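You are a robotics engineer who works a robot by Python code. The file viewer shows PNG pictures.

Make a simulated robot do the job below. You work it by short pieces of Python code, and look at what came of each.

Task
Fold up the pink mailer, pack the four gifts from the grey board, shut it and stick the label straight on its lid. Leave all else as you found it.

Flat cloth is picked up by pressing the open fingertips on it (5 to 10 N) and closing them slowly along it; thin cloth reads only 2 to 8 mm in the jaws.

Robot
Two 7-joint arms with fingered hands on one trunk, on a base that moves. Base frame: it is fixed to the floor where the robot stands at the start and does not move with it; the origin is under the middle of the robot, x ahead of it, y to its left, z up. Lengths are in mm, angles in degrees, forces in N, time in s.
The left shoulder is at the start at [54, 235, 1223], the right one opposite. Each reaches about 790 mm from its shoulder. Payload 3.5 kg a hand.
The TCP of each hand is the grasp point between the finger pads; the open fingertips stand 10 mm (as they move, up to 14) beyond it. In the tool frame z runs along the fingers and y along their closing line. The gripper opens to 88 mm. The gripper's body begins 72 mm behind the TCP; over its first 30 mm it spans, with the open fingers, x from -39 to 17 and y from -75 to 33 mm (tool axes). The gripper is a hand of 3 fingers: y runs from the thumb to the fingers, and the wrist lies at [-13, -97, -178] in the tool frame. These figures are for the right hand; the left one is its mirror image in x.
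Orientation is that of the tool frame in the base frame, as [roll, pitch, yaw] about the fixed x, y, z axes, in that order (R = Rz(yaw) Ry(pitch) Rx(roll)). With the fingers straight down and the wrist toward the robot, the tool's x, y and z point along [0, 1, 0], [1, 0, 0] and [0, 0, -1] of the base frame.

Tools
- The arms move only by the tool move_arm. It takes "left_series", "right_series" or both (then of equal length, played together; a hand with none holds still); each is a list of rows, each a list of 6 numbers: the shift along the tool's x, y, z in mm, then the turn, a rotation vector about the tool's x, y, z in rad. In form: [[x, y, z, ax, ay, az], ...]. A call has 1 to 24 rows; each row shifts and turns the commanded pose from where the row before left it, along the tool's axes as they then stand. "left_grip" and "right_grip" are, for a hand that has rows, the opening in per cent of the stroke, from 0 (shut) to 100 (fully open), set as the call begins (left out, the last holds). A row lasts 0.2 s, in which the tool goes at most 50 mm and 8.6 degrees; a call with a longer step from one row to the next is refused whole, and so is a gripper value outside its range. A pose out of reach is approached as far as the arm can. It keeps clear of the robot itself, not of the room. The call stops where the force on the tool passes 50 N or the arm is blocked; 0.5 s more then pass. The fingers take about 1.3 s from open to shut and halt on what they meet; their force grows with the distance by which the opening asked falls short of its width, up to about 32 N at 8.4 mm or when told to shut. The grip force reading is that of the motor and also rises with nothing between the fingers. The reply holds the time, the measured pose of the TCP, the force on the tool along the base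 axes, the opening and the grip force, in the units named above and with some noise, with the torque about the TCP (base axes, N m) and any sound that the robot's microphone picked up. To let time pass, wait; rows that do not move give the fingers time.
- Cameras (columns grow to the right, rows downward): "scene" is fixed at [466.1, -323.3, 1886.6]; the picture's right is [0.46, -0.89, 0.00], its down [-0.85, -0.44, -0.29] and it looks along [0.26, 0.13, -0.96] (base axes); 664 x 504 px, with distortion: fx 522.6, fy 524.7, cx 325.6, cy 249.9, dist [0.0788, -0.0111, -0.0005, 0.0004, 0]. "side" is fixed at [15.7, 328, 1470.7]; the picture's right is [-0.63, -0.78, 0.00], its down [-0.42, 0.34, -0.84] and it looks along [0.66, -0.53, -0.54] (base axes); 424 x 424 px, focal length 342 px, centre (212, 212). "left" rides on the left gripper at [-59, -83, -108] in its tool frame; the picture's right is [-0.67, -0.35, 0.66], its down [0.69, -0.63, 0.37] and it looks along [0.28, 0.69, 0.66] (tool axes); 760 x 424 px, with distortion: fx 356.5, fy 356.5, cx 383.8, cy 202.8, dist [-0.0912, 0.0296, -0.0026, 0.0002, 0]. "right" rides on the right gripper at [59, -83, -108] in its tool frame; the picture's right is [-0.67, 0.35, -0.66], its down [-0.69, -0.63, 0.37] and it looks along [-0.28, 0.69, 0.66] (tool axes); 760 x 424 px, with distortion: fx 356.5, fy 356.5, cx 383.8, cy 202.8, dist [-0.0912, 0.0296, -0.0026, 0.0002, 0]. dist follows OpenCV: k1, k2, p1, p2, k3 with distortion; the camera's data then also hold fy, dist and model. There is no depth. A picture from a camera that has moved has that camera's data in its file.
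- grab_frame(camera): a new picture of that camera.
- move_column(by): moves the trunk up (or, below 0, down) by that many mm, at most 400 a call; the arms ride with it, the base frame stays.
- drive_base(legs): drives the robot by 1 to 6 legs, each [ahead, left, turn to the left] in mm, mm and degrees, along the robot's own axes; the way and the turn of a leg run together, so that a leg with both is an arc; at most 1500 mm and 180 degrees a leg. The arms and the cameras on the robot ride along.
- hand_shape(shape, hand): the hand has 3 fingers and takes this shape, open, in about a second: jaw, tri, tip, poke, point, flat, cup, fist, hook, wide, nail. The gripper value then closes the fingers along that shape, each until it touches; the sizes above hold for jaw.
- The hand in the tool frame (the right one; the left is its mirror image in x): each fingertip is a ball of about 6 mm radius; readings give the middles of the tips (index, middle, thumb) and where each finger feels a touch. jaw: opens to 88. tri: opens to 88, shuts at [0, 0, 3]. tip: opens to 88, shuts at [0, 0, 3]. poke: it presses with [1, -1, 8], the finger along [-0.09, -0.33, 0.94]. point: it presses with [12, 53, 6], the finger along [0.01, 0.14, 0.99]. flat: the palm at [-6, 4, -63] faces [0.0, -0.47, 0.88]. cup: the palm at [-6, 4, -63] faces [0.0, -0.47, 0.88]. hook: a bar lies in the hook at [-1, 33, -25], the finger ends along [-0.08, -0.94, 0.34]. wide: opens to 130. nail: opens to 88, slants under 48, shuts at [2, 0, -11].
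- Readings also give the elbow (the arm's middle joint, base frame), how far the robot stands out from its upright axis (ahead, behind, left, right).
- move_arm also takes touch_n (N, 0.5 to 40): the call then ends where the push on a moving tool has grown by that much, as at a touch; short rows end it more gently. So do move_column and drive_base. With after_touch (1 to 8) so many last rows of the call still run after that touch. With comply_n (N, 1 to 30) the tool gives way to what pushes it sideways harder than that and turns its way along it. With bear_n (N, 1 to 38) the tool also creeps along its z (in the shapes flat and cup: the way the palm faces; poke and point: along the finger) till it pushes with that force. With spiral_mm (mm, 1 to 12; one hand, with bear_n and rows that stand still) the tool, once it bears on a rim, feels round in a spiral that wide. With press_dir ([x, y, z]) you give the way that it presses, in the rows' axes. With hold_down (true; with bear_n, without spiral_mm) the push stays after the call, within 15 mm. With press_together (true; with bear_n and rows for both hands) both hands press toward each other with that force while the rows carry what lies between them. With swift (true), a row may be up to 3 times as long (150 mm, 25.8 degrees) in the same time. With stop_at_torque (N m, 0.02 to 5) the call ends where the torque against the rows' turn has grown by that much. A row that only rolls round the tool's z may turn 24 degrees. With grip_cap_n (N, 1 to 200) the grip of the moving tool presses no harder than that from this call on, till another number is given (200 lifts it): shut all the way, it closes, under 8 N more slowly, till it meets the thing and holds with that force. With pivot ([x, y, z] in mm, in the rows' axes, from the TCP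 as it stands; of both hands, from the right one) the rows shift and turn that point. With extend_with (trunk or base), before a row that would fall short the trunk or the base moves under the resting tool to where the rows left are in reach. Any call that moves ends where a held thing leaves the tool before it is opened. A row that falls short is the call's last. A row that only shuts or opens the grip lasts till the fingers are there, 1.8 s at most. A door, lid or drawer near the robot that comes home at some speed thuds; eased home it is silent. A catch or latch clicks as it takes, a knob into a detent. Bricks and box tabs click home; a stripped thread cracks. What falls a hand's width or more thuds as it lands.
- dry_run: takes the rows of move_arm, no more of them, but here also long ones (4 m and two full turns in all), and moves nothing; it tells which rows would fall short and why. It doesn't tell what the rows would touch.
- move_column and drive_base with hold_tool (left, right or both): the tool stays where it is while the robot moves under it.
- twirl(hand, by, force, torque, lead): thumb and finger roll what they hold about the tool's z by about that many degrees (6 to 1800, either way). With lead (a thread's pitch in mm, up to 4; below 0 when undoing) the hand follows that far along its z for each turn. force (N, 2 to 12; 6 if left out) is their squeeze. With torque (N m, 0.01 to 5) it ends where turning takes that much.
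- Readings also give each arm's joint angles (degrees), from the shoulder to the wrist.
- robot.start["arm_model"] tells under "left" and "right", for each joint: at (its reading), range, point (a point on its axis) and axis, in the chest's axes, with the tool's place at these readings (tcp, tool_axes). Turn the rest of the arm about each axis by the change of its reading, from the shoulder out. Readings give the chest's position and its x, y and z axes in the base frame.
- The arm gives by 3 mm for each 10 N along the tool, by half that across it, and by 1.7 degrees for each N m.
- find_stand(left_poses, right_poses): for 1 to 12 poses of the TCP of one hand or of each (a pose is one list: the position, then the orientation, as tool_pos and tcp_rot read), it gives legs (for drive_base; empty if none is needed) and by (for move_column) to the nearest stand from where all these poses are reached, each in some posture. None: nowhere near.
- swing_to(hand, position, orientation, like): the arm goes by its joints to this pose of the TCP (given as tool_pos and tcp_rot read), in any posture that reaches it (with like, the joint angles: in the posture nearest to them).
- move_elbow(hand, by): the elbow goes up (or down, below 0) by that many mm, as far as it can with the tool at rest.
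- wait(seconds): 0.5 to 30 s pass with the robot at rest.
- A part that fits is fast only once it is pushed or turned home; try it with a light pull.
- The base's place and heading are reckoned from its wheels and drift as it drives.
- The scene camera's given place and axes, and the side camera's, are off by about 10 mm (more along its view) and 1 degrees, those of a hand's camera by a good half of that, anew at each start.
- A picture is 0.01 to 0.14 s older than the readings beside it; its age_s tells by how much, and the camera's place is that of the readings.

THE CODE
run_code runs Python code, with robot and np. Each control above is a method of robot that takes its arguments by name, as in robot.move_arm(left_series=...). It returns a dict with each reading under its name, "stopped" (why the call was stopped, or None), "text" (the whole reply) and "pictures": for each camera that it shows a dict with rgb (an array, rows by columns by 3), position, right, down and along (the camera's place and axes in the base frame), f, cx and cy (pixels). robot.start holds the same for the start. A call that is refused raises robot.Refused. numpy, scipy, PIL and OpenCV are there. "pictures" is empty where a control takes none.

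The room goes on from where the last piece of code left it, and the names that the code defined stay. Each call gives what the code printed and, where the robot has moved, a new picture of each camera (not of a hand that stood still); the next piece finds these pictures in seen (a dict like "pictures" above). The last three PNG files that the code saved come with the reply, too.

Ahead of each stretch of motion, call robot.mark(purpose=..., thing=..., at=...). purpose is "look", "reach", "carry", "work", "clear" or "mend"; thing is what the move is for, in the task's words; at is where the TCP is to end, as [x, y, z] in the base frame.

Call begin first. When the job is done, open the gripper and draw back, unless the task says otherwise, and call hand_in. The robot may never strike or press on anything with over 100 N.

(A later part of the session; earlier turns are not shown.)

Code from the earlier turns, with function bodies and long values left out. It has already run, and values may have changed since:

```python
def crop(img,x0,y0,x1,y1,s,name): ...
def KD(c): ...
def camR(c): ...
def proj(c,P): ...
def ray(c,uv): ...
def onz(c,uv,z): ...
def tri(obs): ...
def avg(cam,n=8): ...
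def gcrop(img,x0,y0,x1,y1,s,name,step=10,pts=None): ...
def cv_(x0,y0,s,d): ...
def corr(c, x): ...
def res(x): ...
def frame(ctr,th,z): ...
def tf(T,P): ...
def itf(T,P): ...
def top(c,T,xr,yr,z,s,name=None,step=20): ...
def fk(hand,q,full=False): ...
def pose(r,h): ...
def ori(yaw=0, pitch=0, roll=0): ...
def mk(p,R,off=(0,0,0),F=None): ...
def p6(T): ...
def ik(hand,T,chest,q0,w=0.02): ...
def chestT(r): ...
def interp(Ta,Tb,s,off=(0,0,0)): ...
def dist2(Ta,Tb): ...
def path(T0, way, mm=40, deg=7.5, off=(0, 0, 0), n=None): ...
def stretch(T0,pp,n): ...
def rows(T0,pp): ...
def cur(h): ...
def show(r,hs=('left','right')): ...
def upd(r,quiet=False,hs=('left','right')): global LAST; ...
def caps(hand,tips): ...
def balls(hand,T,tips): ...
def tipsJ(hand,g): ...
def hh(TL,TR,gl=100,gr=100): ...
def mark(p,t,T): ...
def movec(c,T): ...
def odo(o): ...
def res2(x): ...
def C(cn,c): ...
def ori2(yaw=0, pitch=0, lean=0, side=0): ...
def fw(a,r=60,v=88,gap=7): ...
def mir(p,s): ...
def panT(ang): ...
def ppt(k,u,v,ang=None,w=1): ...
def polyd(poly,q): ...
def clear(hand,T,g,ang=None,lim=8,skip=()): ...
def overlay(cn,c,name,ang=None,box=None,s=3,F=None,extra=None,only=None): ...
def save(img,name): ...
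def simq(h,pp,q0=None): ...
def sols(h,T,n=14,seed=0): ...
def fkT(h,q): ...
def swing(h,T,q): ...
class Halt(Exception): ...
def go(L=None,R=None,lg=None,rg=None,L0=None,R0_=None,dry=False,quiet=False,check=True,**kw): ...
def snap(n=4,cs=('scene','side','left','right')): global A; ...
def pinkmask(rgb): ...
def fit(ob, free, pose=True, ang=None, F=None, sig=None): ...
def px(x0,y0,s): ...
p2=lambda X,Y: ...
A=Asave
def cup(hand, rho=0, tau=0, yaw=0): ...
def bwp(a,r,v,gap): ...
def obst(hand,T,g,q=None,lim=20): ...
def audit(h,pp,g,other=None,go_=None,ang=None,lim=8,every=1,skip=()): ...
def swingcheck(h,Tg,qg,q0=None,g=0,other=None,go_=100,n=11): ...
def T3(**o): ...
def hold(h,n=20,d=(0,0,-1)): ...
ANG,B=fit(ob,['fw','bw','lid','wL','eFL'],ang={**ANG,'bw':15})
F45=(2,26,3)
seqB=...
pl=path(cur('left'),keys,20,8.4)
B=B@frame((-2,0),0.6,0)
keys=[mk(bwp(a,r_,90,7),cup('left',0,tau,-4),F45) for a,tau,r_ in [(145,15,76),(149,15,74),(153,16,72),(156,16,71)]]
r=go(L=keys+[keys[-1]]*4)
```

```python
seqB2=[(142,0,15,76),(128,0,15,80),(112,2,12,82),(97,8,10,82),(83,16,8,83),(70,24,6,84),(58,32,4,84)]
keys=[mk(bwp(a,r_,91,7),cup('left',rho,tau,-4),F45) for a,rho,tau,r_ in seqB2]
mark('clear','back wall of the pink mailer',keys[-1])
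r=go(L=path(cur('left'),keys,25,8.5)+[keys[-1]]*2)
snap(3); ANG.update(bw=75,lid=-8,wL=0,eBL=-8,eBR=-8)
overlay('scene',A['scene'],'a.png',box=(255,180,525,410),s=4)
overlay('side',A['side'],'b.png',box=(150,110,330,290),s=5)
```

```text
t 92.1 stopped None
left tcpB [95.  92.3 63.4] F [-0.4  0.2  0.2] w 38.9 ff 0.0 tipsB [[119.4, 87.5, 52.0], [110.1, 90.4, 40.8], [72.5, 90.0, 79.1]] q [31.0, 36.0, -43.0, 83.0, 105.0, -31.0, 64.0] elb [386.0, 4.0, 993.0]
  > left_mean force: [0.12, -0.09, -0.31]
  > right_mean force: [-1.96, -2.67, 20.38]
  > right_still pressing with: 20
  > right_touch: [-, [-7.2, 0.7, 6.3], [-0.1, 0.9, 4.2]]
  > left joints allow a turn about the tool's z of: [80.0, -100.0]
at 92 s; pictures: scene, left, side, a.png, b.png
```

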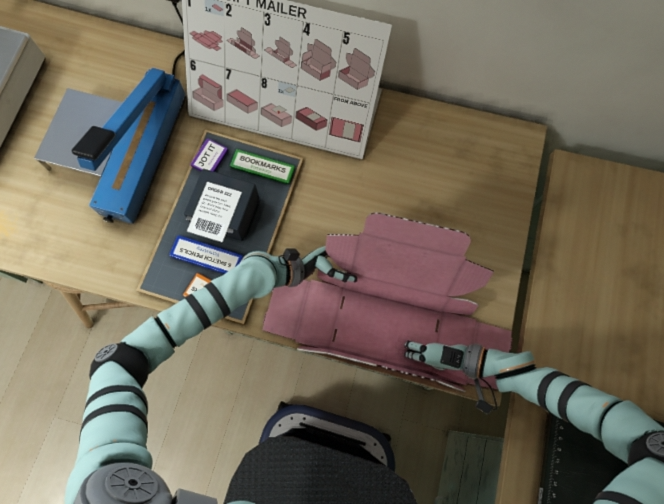

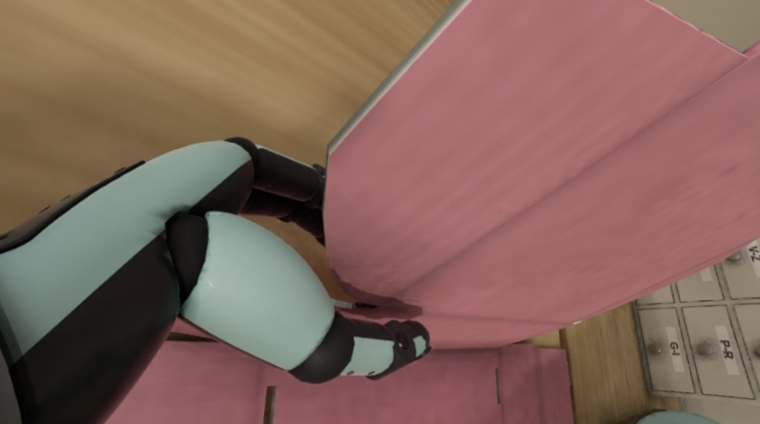

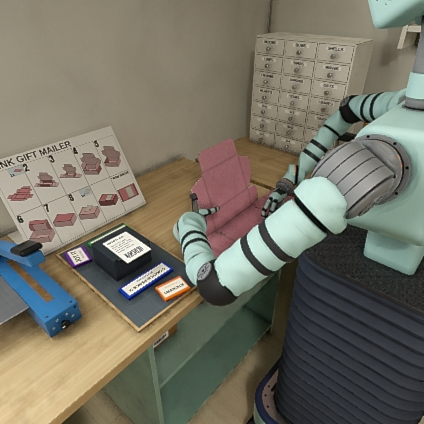

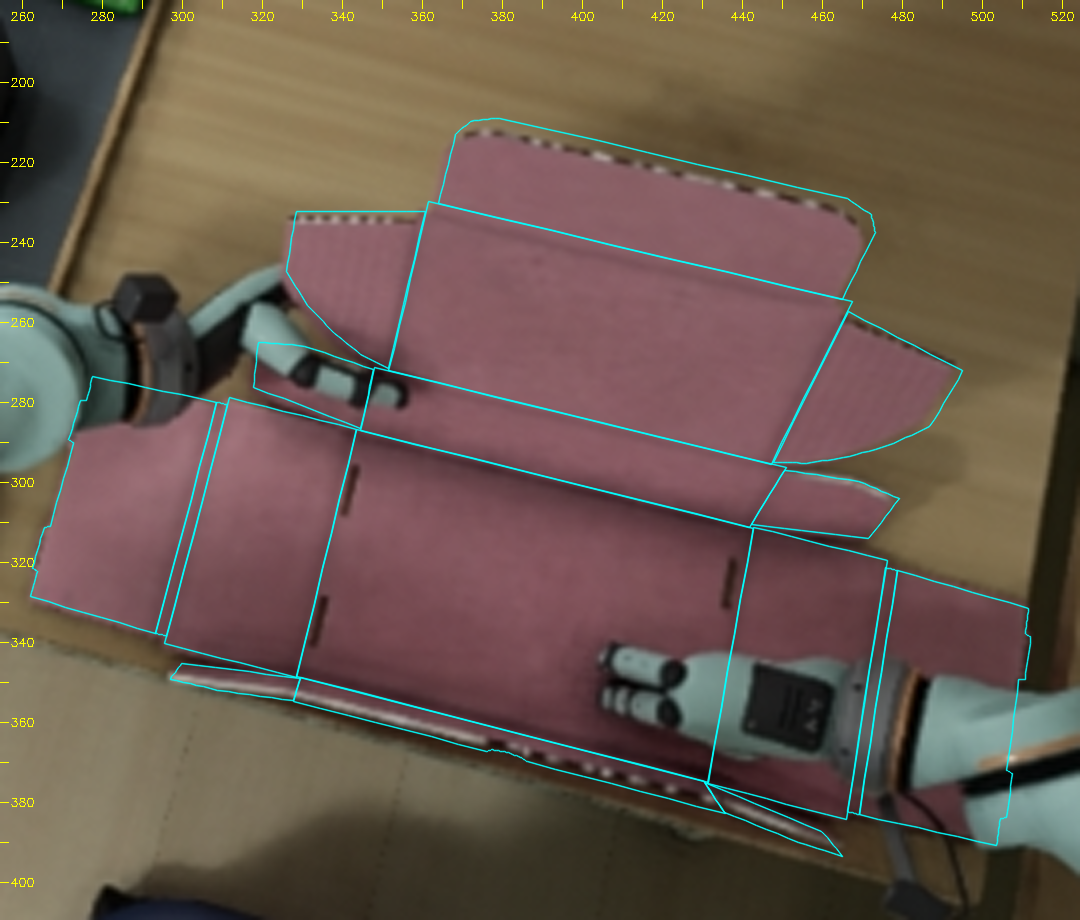

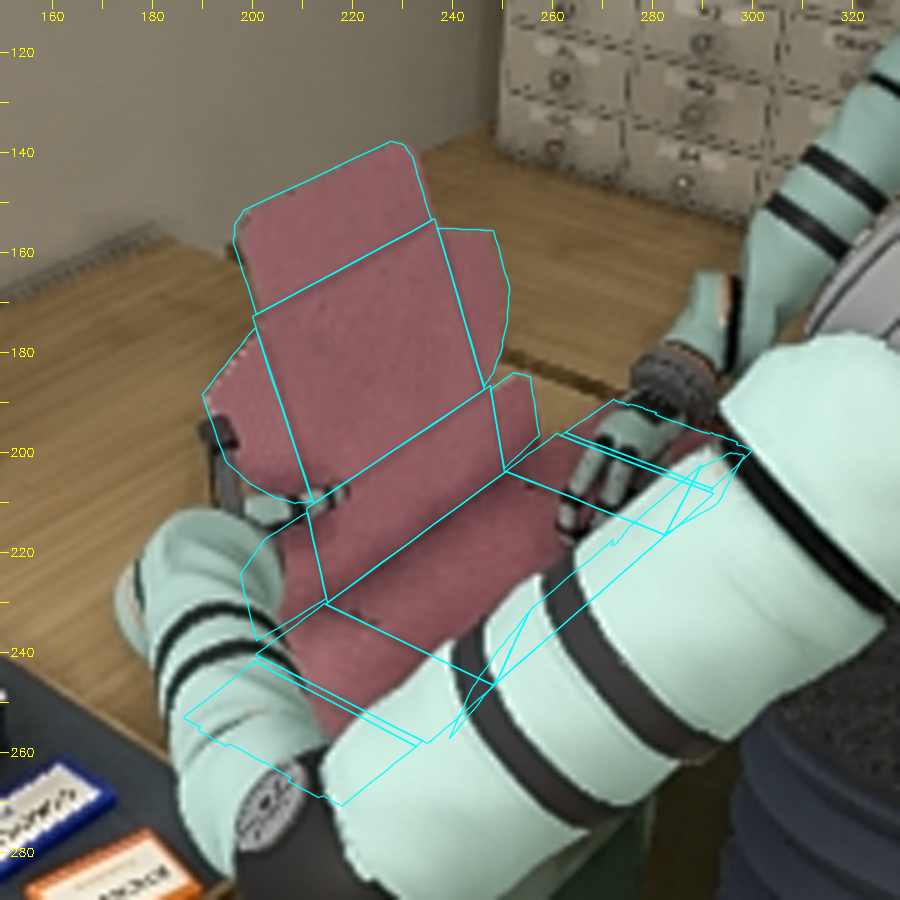

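```python
ANG.update(bw=76,lid=-7.5,wL=0,wR=0,eBL=-8,eBR=-8,fw=76,eFL=-7,eFR=-8)
def earp(k,phi,h,a,gap,ang=None):
    an={**(ANG if ang is None else ang),k:phi}; s=1 if k[-1]=='L' else -1; f=1 if k[1]=='B' else -1
    return ppt(k,f*(66.5+h),s*(105+a),an,-gap)
phis=[-12,10,32,54,76,96,114,126,134]
kE=[mk(earp('eBL',f,27,47,6.5),cup('left',rho,22,0),F45) for f,rho in zip(phis,[14,10,5,0,0,0,0,0,0])]
pre=[mk((112,130,42),cup('left',26,14,-2),F45),mk((98,154,32),cup('left',18,21,0),F45)]
for T in pre: print(clear('left',T,45,lim=5),obst('left',T,45))
audit('left',kE,45,cur('right'),0,ang=[{**ANG,'eBL':f} for f in phis],lim=5)
```

```text
[] []
[] []
0 [65, 149, 32] [('eBL', 'midD', -0.7)] [('gifts', 'wrist', 17)] (186, 'thD', 'midP') [19, 41, -38, 92, 80, -22, 55] 0.0 [-263, 466, 180]
1 [47, 153, 35] [('eBL', 'idxD', -0.8)] [('gifts', 'wrist', 15)] (186, 'thD', 'midP') [16, 42, -38, 95, 84, -19, 47] 0.0 [-278, 475, 181]
2 [29, 150, 37] [('eBL', 'idxD', -2.2)] [('gifts', 'wrist', 13)] (180, 'thD', 'midP') [13, 42, -37, 98, 90, -17, 34] 0.0 [-295, 476, 175]
3 [14, 141, 38] [('eBL', 'idxD', -3.1)] [('gifts', 'wrist', 12)] (170, 'thD', 'midP') [9, 39, -34, 99, 96, -18, 20] 0.0 [-314, 466, 163]
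4 [5, 126, 41] [('eBL', 'idxD', -2.9)] [] (155, 'thD', 'midP') [7, 37, -34, 101, 85, -19, 29] 0.0 [-322, 457, 155]
5 [1, 110, 42] [('eBL', 'idxD', -2.4)] [] (139, 'thD', 'midP') [6, 33, -32, 102, 78, -21, 35] 0.0 [-328, 442, 145]
6 [2, 95, 41] [('eBL', 'idxD', -1.8)] [] (124, 'thD', 'midP') [7, 30, -32, 102, 73, -23, 38] 0.0 [-328, 426, 137]
7 [6, 85, 40] [('eBL', 'idxD', -1.2)] [] (115, 'thD', 'midP') [7, 28, -32, 101, 72, -23, 39] 0.0 [-325, 417, 133]
8 [9, 80, 40] [('eBL', 'idxD', -0.8)] [] (109, 'thD', 'midP') [8, 27, -32, 100, 71, -24, 39] 0.0 [-322, 411, 131]
at 92 s; pictures: none, as the robot has not moved
```

```python
mark('work','back left ear of the pink mailer',kE[-2])
r=go(L=path(cur('left'),pre+kE[:-1],25,8)+[kE[-2]]*3)
snap(2)
overlay('scene',A['scene'],'a.png',ang={**ANG,'eBL':128},box=(255,220,425,370),s=6)
overlay('left',A['left'],'b.png',ang={**ANG,'eBL':128},box=(200,50,760,424),s=2,only=['bw','eBL','floor'])
```

```text
t 95.5 stopped None
left tcpB [ 5.  83.7 42.4] F [-0.4  1.1  0.5] w 39.5 ff 0.1 tipsB [[31.7, 78.6, 45.6], [31.3, 84.5, 32.3], [-22.3, 80.7, 41.9]] q [9.0, 32.0, -36.0, 101.0, 67.0, -18.0, 45.0] elb [276.0, -20.0, 946.0]
  > left_mean force: [-0.21, 0.16, 0.37]
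  > left_touch: [[-7.4, 26.8, 10.8], -, -]
  > right_mean force: [-0.86, -2.55, 21.08]
  > right_still pressing with: 20
  > right_touch: [-, [-7.2, 0.6, 6.8], [-0.4, 0.6, 4.6]]
  > left joints allow a turn about the tool's z of: [0.0, -100.0]
at 96 s; pictures: scene, left, side, a.png, b.png
```

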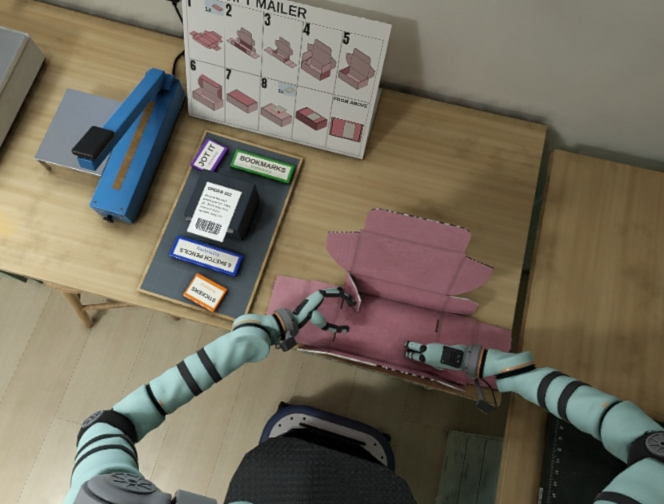

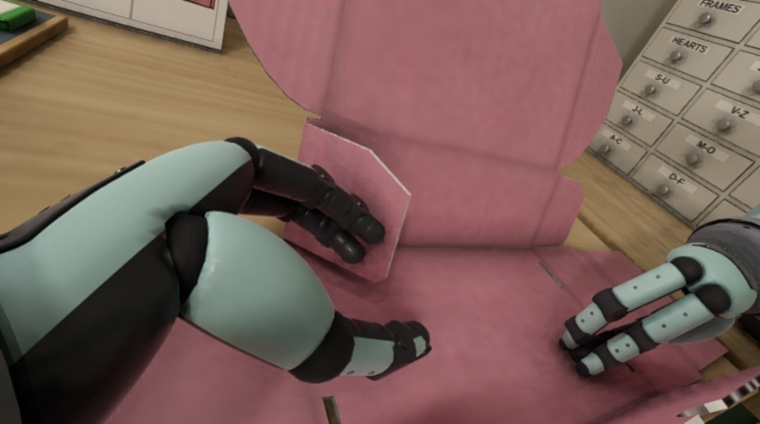

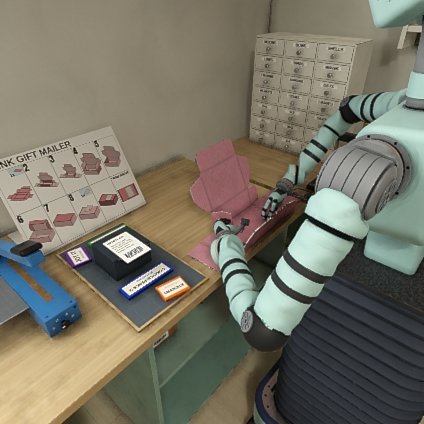

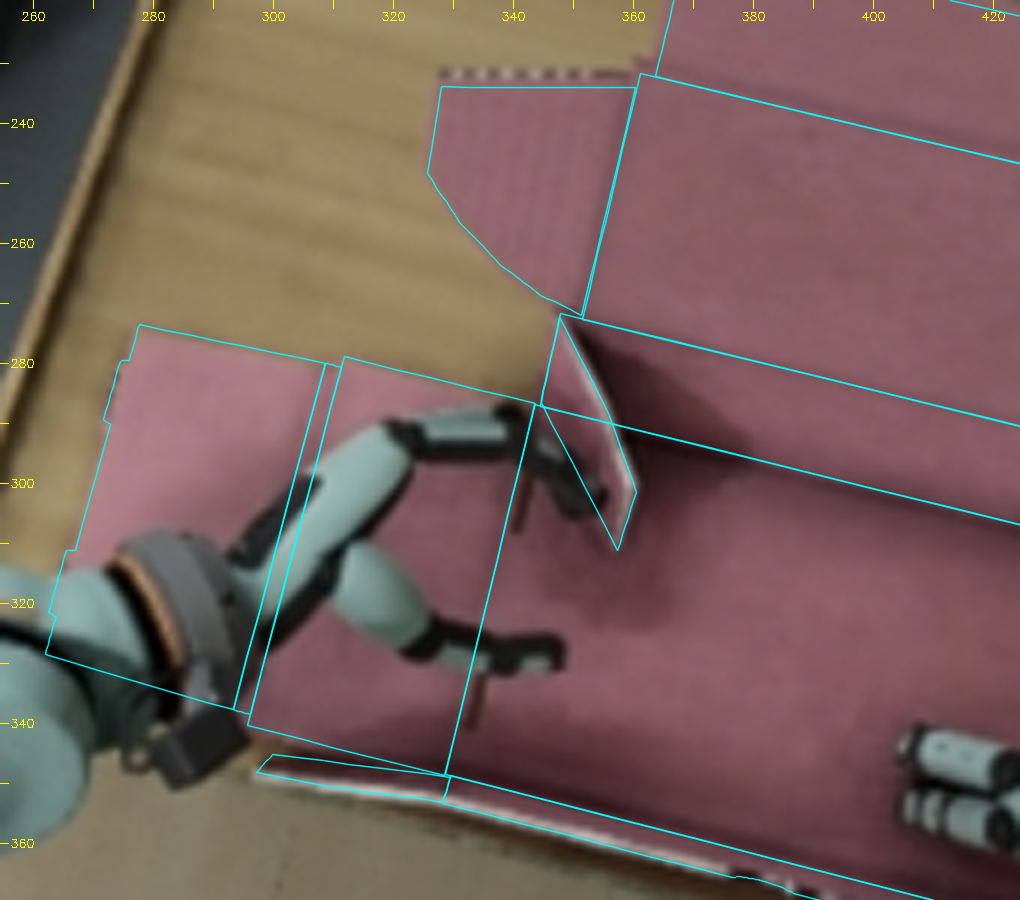

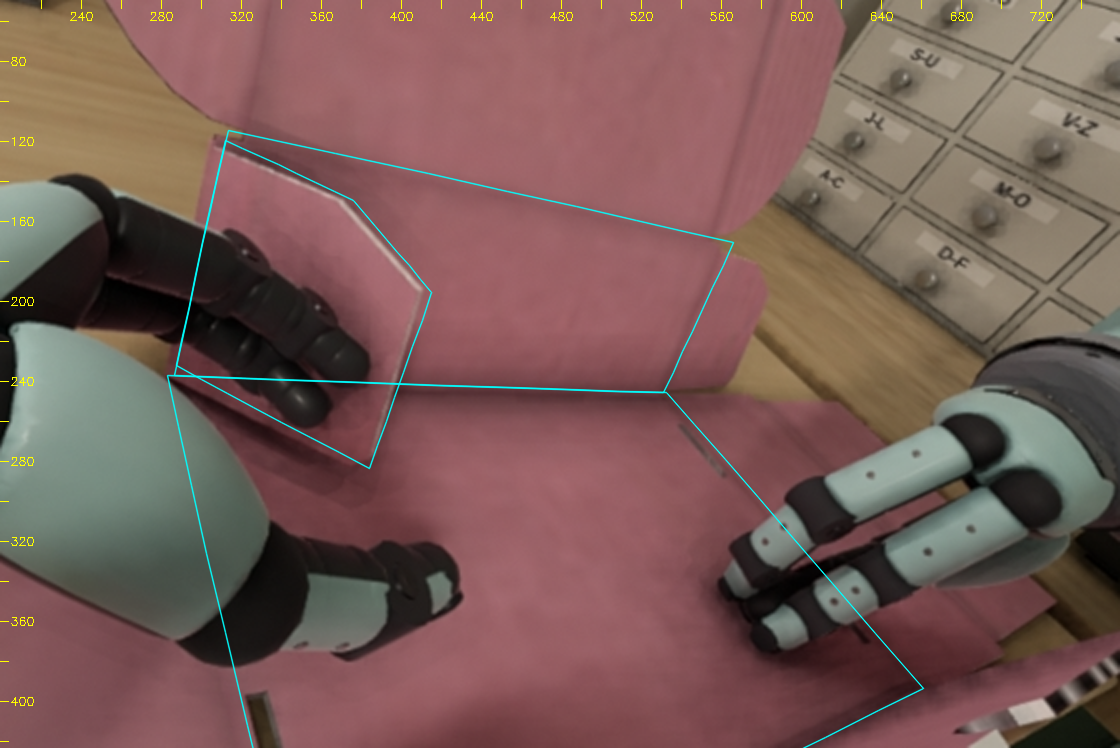

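```python
ANG['bw']=75
kE2=[mk(earp('eBL',f,27,47,6.5),cup('left',0,22,6),F45) for f in (131,136,141,146,150,154)]
print(clear('left',kE2[-1],45,{**ANG,'eBL':154},lim=5))
mark('work','back left ear of the pink mailer',kE2[-1])
r=go(L=kE2,touch_n=3.5)
snap(2)
overlay('scene',A['scene'],'a.png',ang={**ANG,'eBL':148},box=(300,220,425,340),s=6)
overlay('left',A['left'],'b.png',ang={**ANG,'eBL':148},box=(200,50,600,350),s=2,only=['bw','eBL','floor'])
```

```text
[('eFL', 'wrist', 2.1), ('eBL', 'midD', -0.1)]
t 97.3 stopped None
left tcpB [20.6 65.2 35.4] F [-0.1  1.3 -0.1] w 39.9 ff 0.1 tipsB [[47.7, 62.8, 38.5], [46.9, 69.2, 26.1], [-6.3, 59.4, 34.9]] q [5.0, 20.0, -29.0, 99.0, 54.0, -24.0, 50.0] elb [271.0, -76.0, 919.0]
  > left_touch: [-, [9.7, 41.8, -2.5], -]
  > right_still pressing with: 20
  > right_touch: [-, [-6.9, 1.4, 6.6], [-0.7, 1.7, 3.7]]
  > left joints allow a turn about the tool's z of: [270.0, -70.0]
at 97 s; pictures: scene, left, side, a.png, b.png
```

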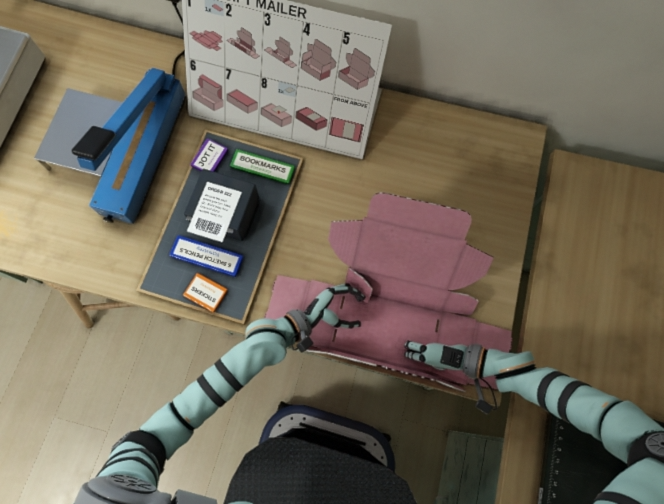

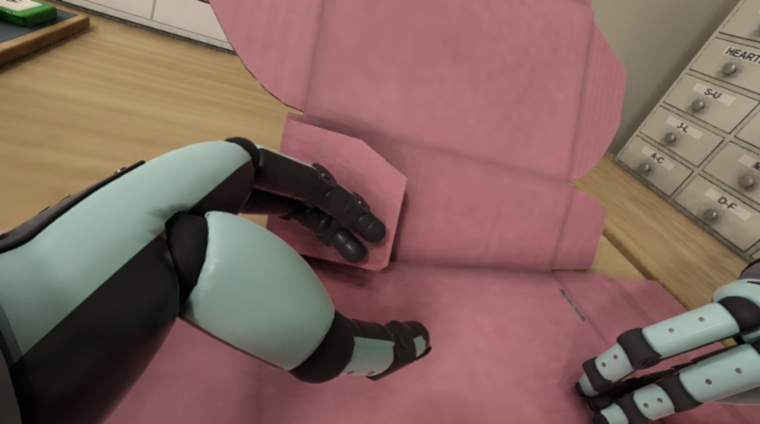

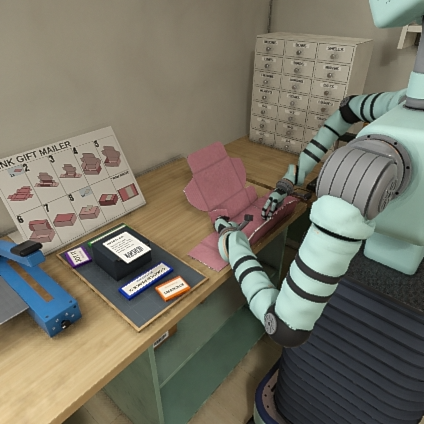

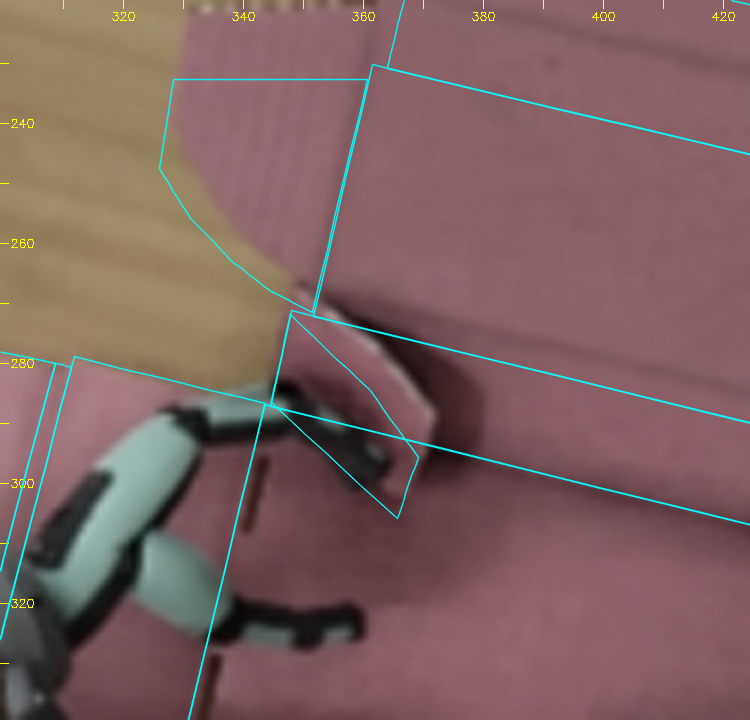

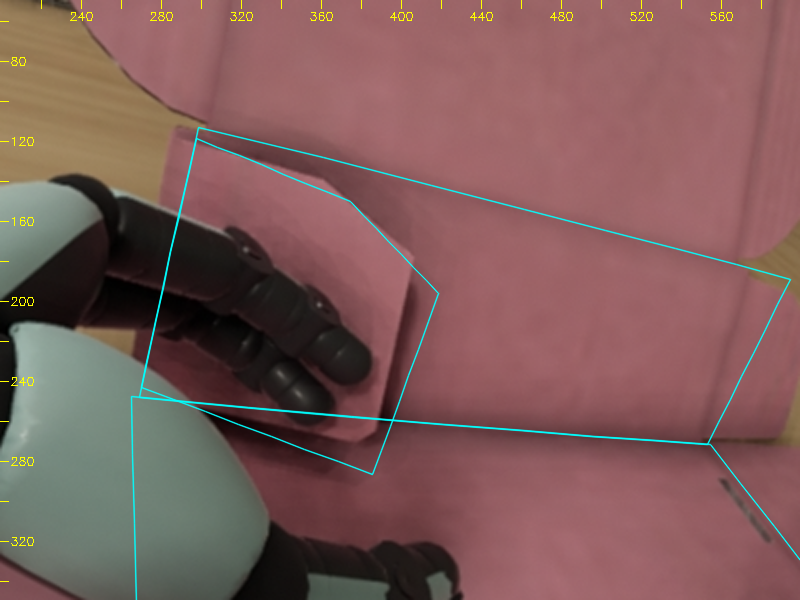

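```python
CT=(2,6,3)
kR=[mk(earp('eBL',f,27,47,7),cup('left',0,22,y_),F45) for f,y_ in ((135,3),(110,0),(85,0))]+[mk((22,150,42),cup('left',-4,26,0),F45)]
mark('clear','back left ear of the pink mailer',kR[-1])
go(L=path(cur('left'),kR,25,8),quiet=True)
kT=[mk((-25,180,58),cup('left',-45,45,0)),mk((-70,188,45),cup('left',-85,60,0),CT),mk((-100,176,34),cup('left',-90,62,0),CT)]
pl=path(cur('left'),kT,25,8.3)
audit('left',pl,[max(0,45-8*i) for i in range(len(pl))],ang={**ANG,'eBL':80},every=2)
```

```text
0 [-7, 158, 47] [] []  [26, 59, -65, 104, 68, 12, 40] 0.0 [-250, 525, 251]
2 [-14, 167, 51] [] []  [33, 63, -73, 104, 54, 19, 40] 0.0 [-232, 532, 279]
4 [-21, 176, 56] [] []  [37, 66, -78, 105, 43, 23, 38] 0.0 [-222, 538, 299]
6 [-33, 182, 56] [] []  [43, 68, -84, 105, 31, 27, 36] 0.0 [-211, 539, 319]
8 [-49, 187, 51] [] []  [49, 69, -91, 105, 19, 31, 35] 0.0 [-197, 536, 335]
10 [-65, 192, 47] [] []  [55, 69, -97, 105, 9, 33, 32] 0.0 [-186, 533, 351]
12 [-87, 189, 39] [('eFL', 'idxD', 7.2)] []  [57, 69, -101, 108, 3, 31, 30] 0.0 [-180, 530, 355]
13 [-102, 183, 34] [('eFL', 'midD', 1.2)] []  [57, 69, -101, 110, 2, 28, 30] 0.0 [-180, 529, 352]
at 99 s; pictures: scene, left, side
```

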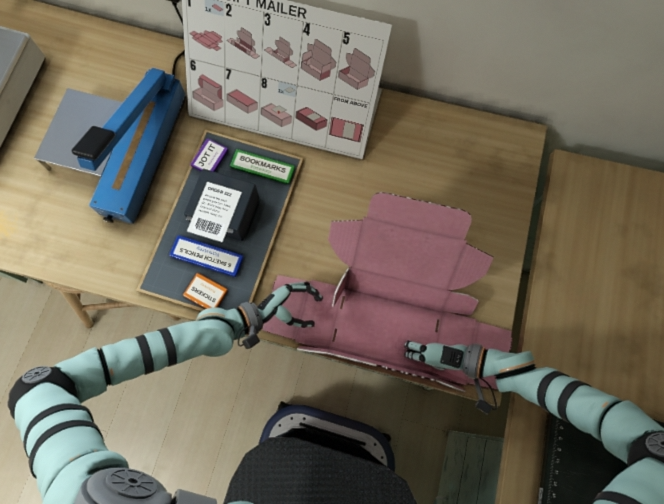

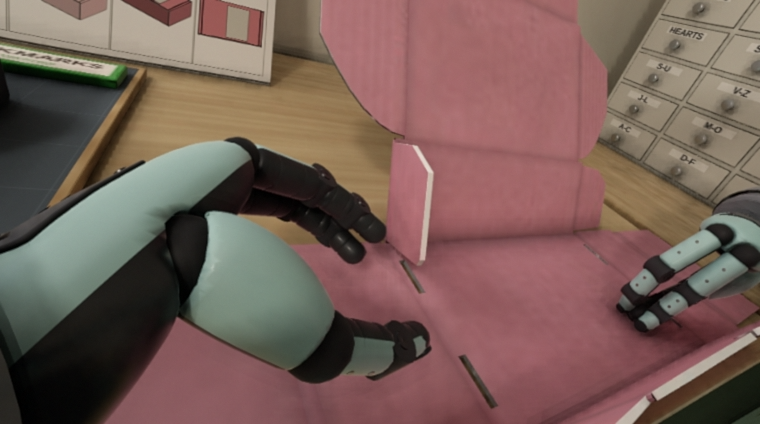

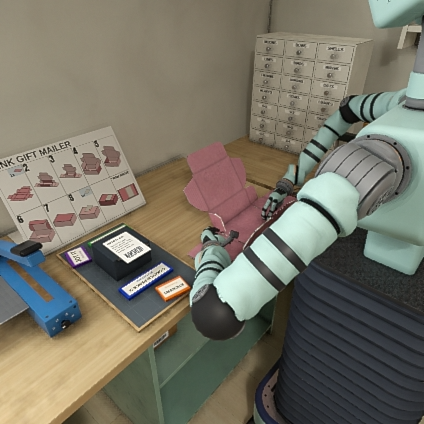

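```python
snap(3)
gcrop(A['left']['rgb'],340,100,640,424,3,'a.png')
gcrop(A['scene']['rgb'],255,180,525,410,4,'b.png')
```

```text
at 99 s; pictures: a.png, b.png
```

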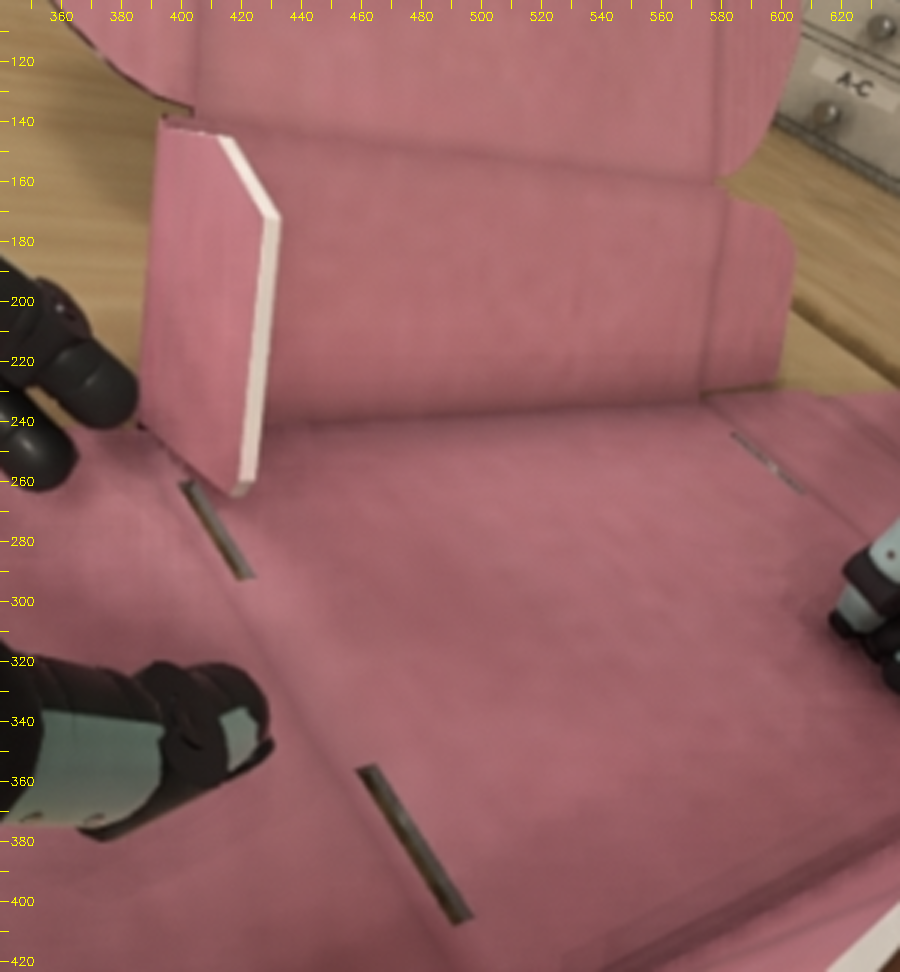

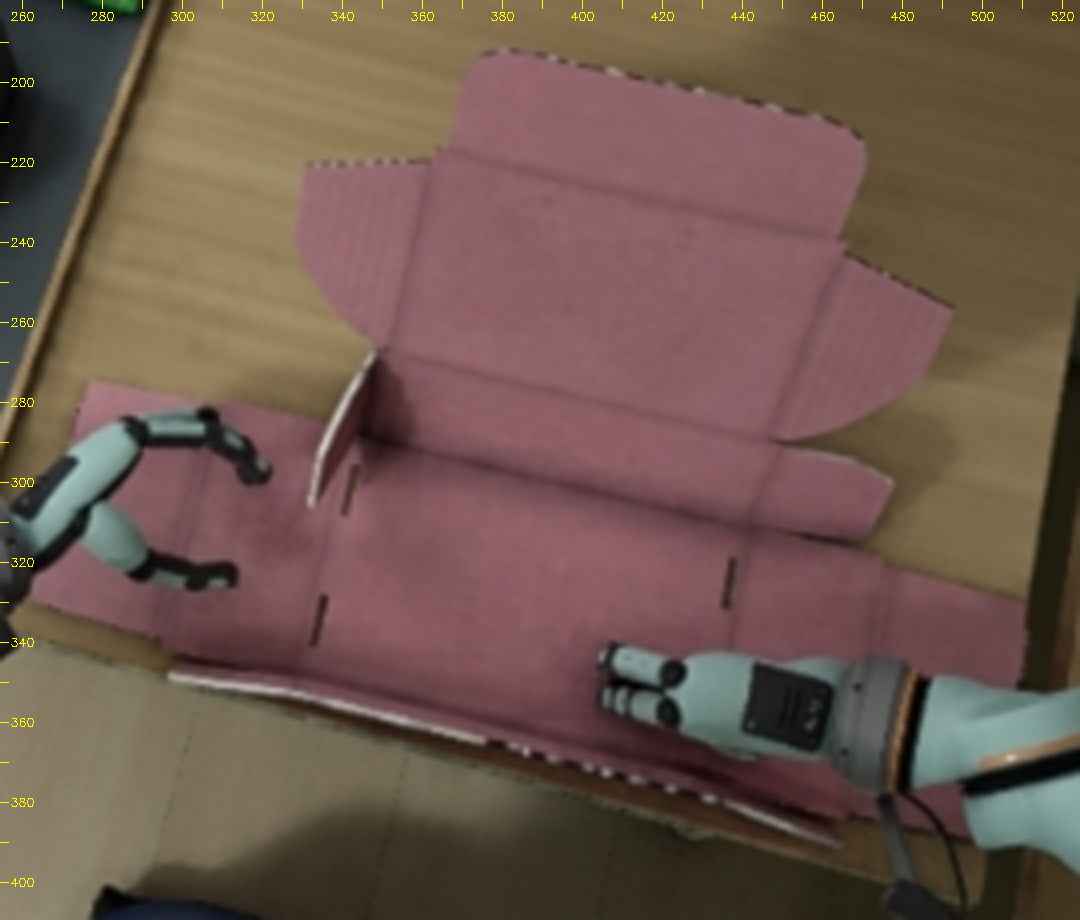

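```python
p=px(255,180,4); w=px(340,100,3)
ob=[('scene','floor',(35,101.5),p(351,490)),('scene','floor',(-35,101.5),p(319,621)),('scene','floor',(35,-101.5),p(729,583)),('scene','iL',(60.5,251),p(90,381)),('scene','iR',(60.5,-251),p(1027,603)),
('scene','lid',(137,-98.5),p(775,440)),('scene','lid',(264,97.5),p(440,147)),('scene','lid',(264,-97.5),p(846,242)),('scene','wL',(236,157),p(306,165)),('scene','wR',(236,-157),p(953,306)),('scene','eBR',(117.5,-167),p(893,481)),
('scene','fw',(-135.3,10),p(485,741)),('scene','eFL',(-117.5,167),p(168,677)),('scene','eFR',(-117.5,-167),p(842,847)),('scene','eBL',(69.5,166.5),p(313,505)),
('left','eBL',(117.5,167),w(272,217)),('left','eBL',(130.5,142.5),w(224,136)),('left','floor',(35,101.5),w(217,530)),('left','floor',(-35,101.5),w(413,842)),('left','lid',(137,-98.5),w(718,182)),('left','floor',(35,-101.5),w(769,462))]
ANG,B=fit(ob,['fw','bw','lid','wL','wR','eFL','eFR','eBL','eBR'],ang={**ANG,'eBL':80,'bw':66})
overlay('left',A['left'],'a.png',box=(340,100,760,424),s=2)
```

```text
shift [-0.5  1.8  0.4] {'fw': np.float64(77.4), 'bw': np.float64(63.7), 'lid': np.float64(-7.8), 'wL': np.float64(-1.6), 'wR': np.float64(-8.1), 'eFL': np.float64(-8.4), 'eFR': np.float64(-8.4), 'eBL': np.float64(75.4), 'eBR': np.float64(-9.1)} res [[-0.6, 0.0], [-0.2, -0.2], [-0.1, -0.1], [-0.6, -0.5], [-0.5, 0.5], [-0.9, -0.1], [-1.0, 0.0], [0.6, -0.2], [-0.4, -0.1], [0.4, -0.1], [0.3, -0.1], [0.3, 0.1], [0.0, 0.0], [0.1, 0.0], [-1.6, 1.0], [-0.0, -0.5], [0.7, -0.5], [0.2, -0.5], [0.6, -0.4], [0.7, -0.6], [0.2, -0.1]]
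at 99 s; pictures: a.png
```

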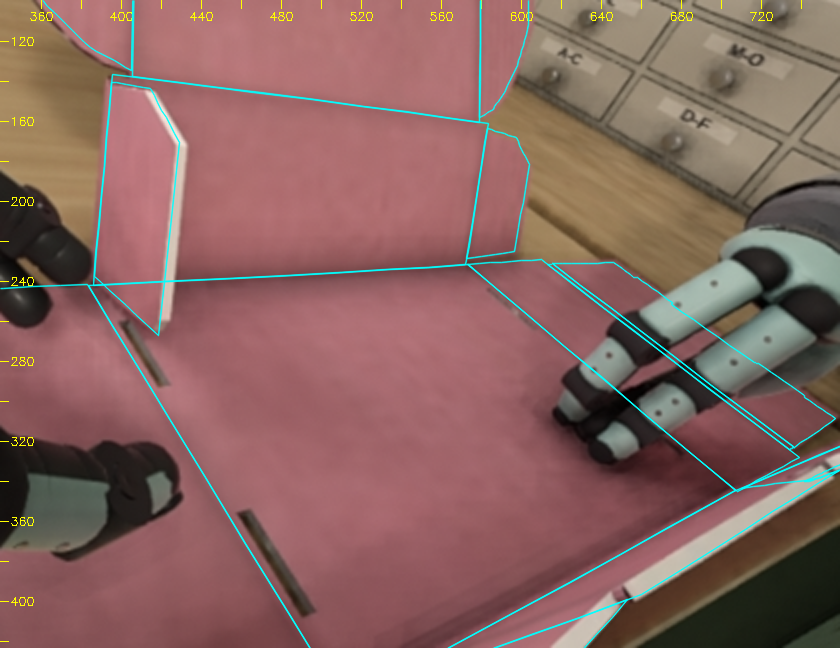

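```python
MF=(9,26,3)   # left middle fingertip at grip 45
kP=[mk((28,138,84),cup('left',0,14,0),MF),mk((26,104,85),cup('left',0,10,0),MF),mk((25,102,77),cup('left',0,10,0),MF),mk((25,102,70),cup('left',0,10,0),MF)]
for T,b in zip(kP,(64,64,72,88)): print(clear('left',T,45,{**ANG,'bw':b},lim=6))
mark('work','back wall of the pink mailer',kP[-1])
r=go(L=path(cur('left'),[kP[0],kP[1],(kP[2],5),(kP[3],4)],22)+[kP[3]]*2)
snap(2,('scene','left'))
overlay('left',A['left'],'a.png',ang={**ANG,'bw':86},box=(200,50,760,424),s=2,only=['bw','eBL','lid'])
```

```text
[]
[]
[('eBL', 'midD', 1.9)]
[('eBL', 'midD', -2.2)]
t 101.5 stopped None
left tcpB [ -3.7 103.9  80. ] F [-4.7  2.2 10.1] w 39.3 ff 0.1 tipsB [[22.9, 99.4, 84.4], [22.0, 101.5, 72.4], [-31.0, 101.0, 79.8]] q [26.0, 52.0, -64.0, 105.0, 73.0, 18.0, 46.0] elb [331.0, 61.0, 1021.0]
  > left_mean force: [-3.75, 0.68, 8.61]
  > left_touch: [-, [11.8, 39.6, -12.5], -]
  > right_mean force: [1.55, -0.26, 18.97]
  > right_still pressing with: 20
  > right_touch: [-, [-5.9, 0.9, 6.8], -]
  > left joints allow a turn about the tool's z of: [360.0, 0.0]
at 102 s; pictures: scene, left, side, a.png
```

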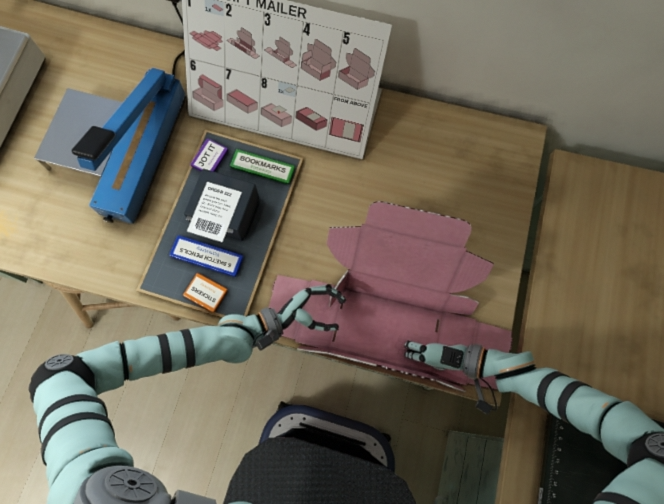

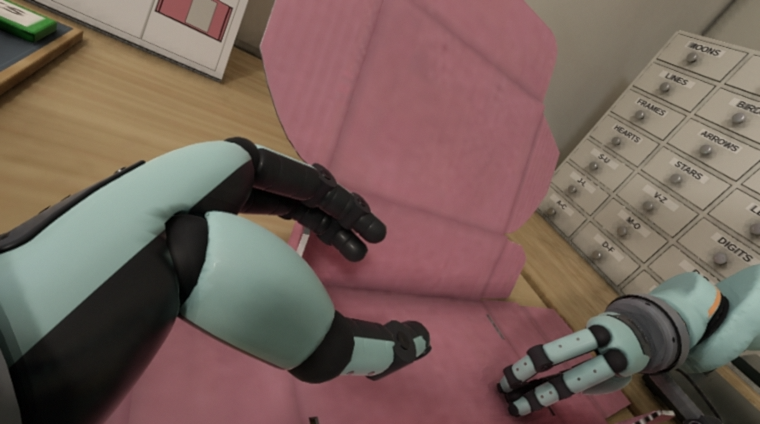

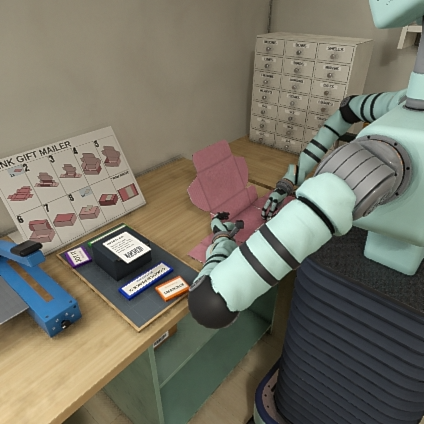

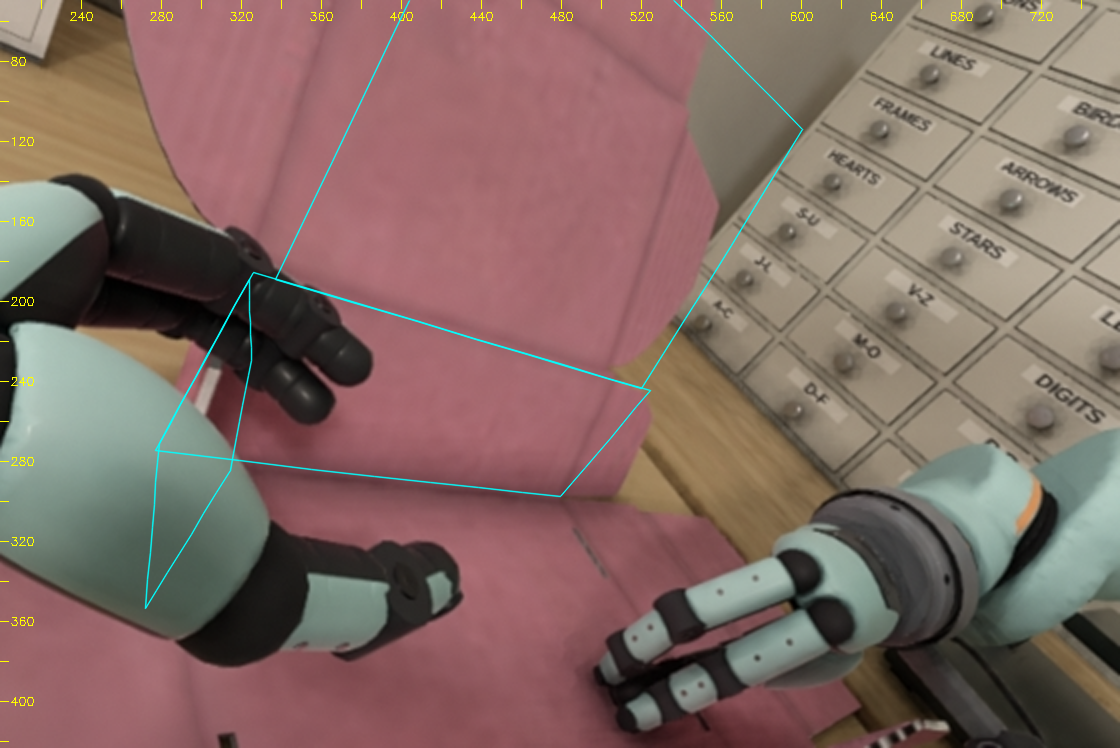

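```python
kP=[mk((u_,102,z_),cup('left',0,10,0),MF) for u_,z_ in ((17,70.5),(11,67.5),(5.5,63.5),(3,61.5))]
mark('work','back wall of the pink mailer',kP[-1])
r=go(L=kP+[kP[-1]]*2)
snap(2,('scene','left'))
overlay('left',A['left'],'a.png',ang={**ANG,'bw':86},box=(200,50,760,424),s=2,only=['bw','eBL','lid'])
kP=[mk((u_,v_,z_),cup('left',0,10,0),MF) for u_,v_,z_ in ((9,102,68),(14,103,76),(10,110,90))]
mark('clear','back wall of the pink mailer',kP[-1])
r=go(L=kP)
snap(2,('scene','left'))
overlay('scene',A['scene'],'b.png',ang={**ANG,'bw':76},box=(255,180,525,410),s=4)
```

```text
t 103.4 stopped None
left tcpB [-22.4 103.6  69.5] F [-2.6  1.4  3.9] w 40.0 ff 0.1 tipsB [[4.3, 99.3, 73.5], [2.8, 102.0, 59.6], [-49.7, 100.6, 69.8]] q [23.0, 52.0, -64.0, 106.0, 72.0, 20.0, 45.0] elb [318.0, 61.0, 1015.0]
  > left_mean force: [-3.32, 1.02, 4.48]
  > left_touch: [-, [13.8, 45.3, -19.6], -]
  > right_mean force: [0.52, -0.53, 19.59]
  > right_still pressing with: 20
  > right_touch: [-, [-7.6, 0.6, 7.4], -]
  > left joints allow a turn about the tool's z of: [360.0, 0.0]
t 104.6 stopped None
left tcpB [-14.4 109.9  99.3] F [ 0.4 -0.2  0.1] w 40.3 ff 0.1 tipsB [[12.3, 105.3, 103.3], [12.1, 107.8, 89.2], [-41.7, 107.1, 99.6]] q [23.0, 54.0, -60.0, 110.0, 78.0, 15.0, 43.0] elb [318.0, 68.0, 1031.0]
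  > right_still pressing with: 20
  > right_touch: [-, [-6.9, 1.3, 6.7], -]
  > left joints allow a turn about the tool's z of: [360.0, 0.0]
at 105 s; pictures: scene, left, side, a.png, b.png
```

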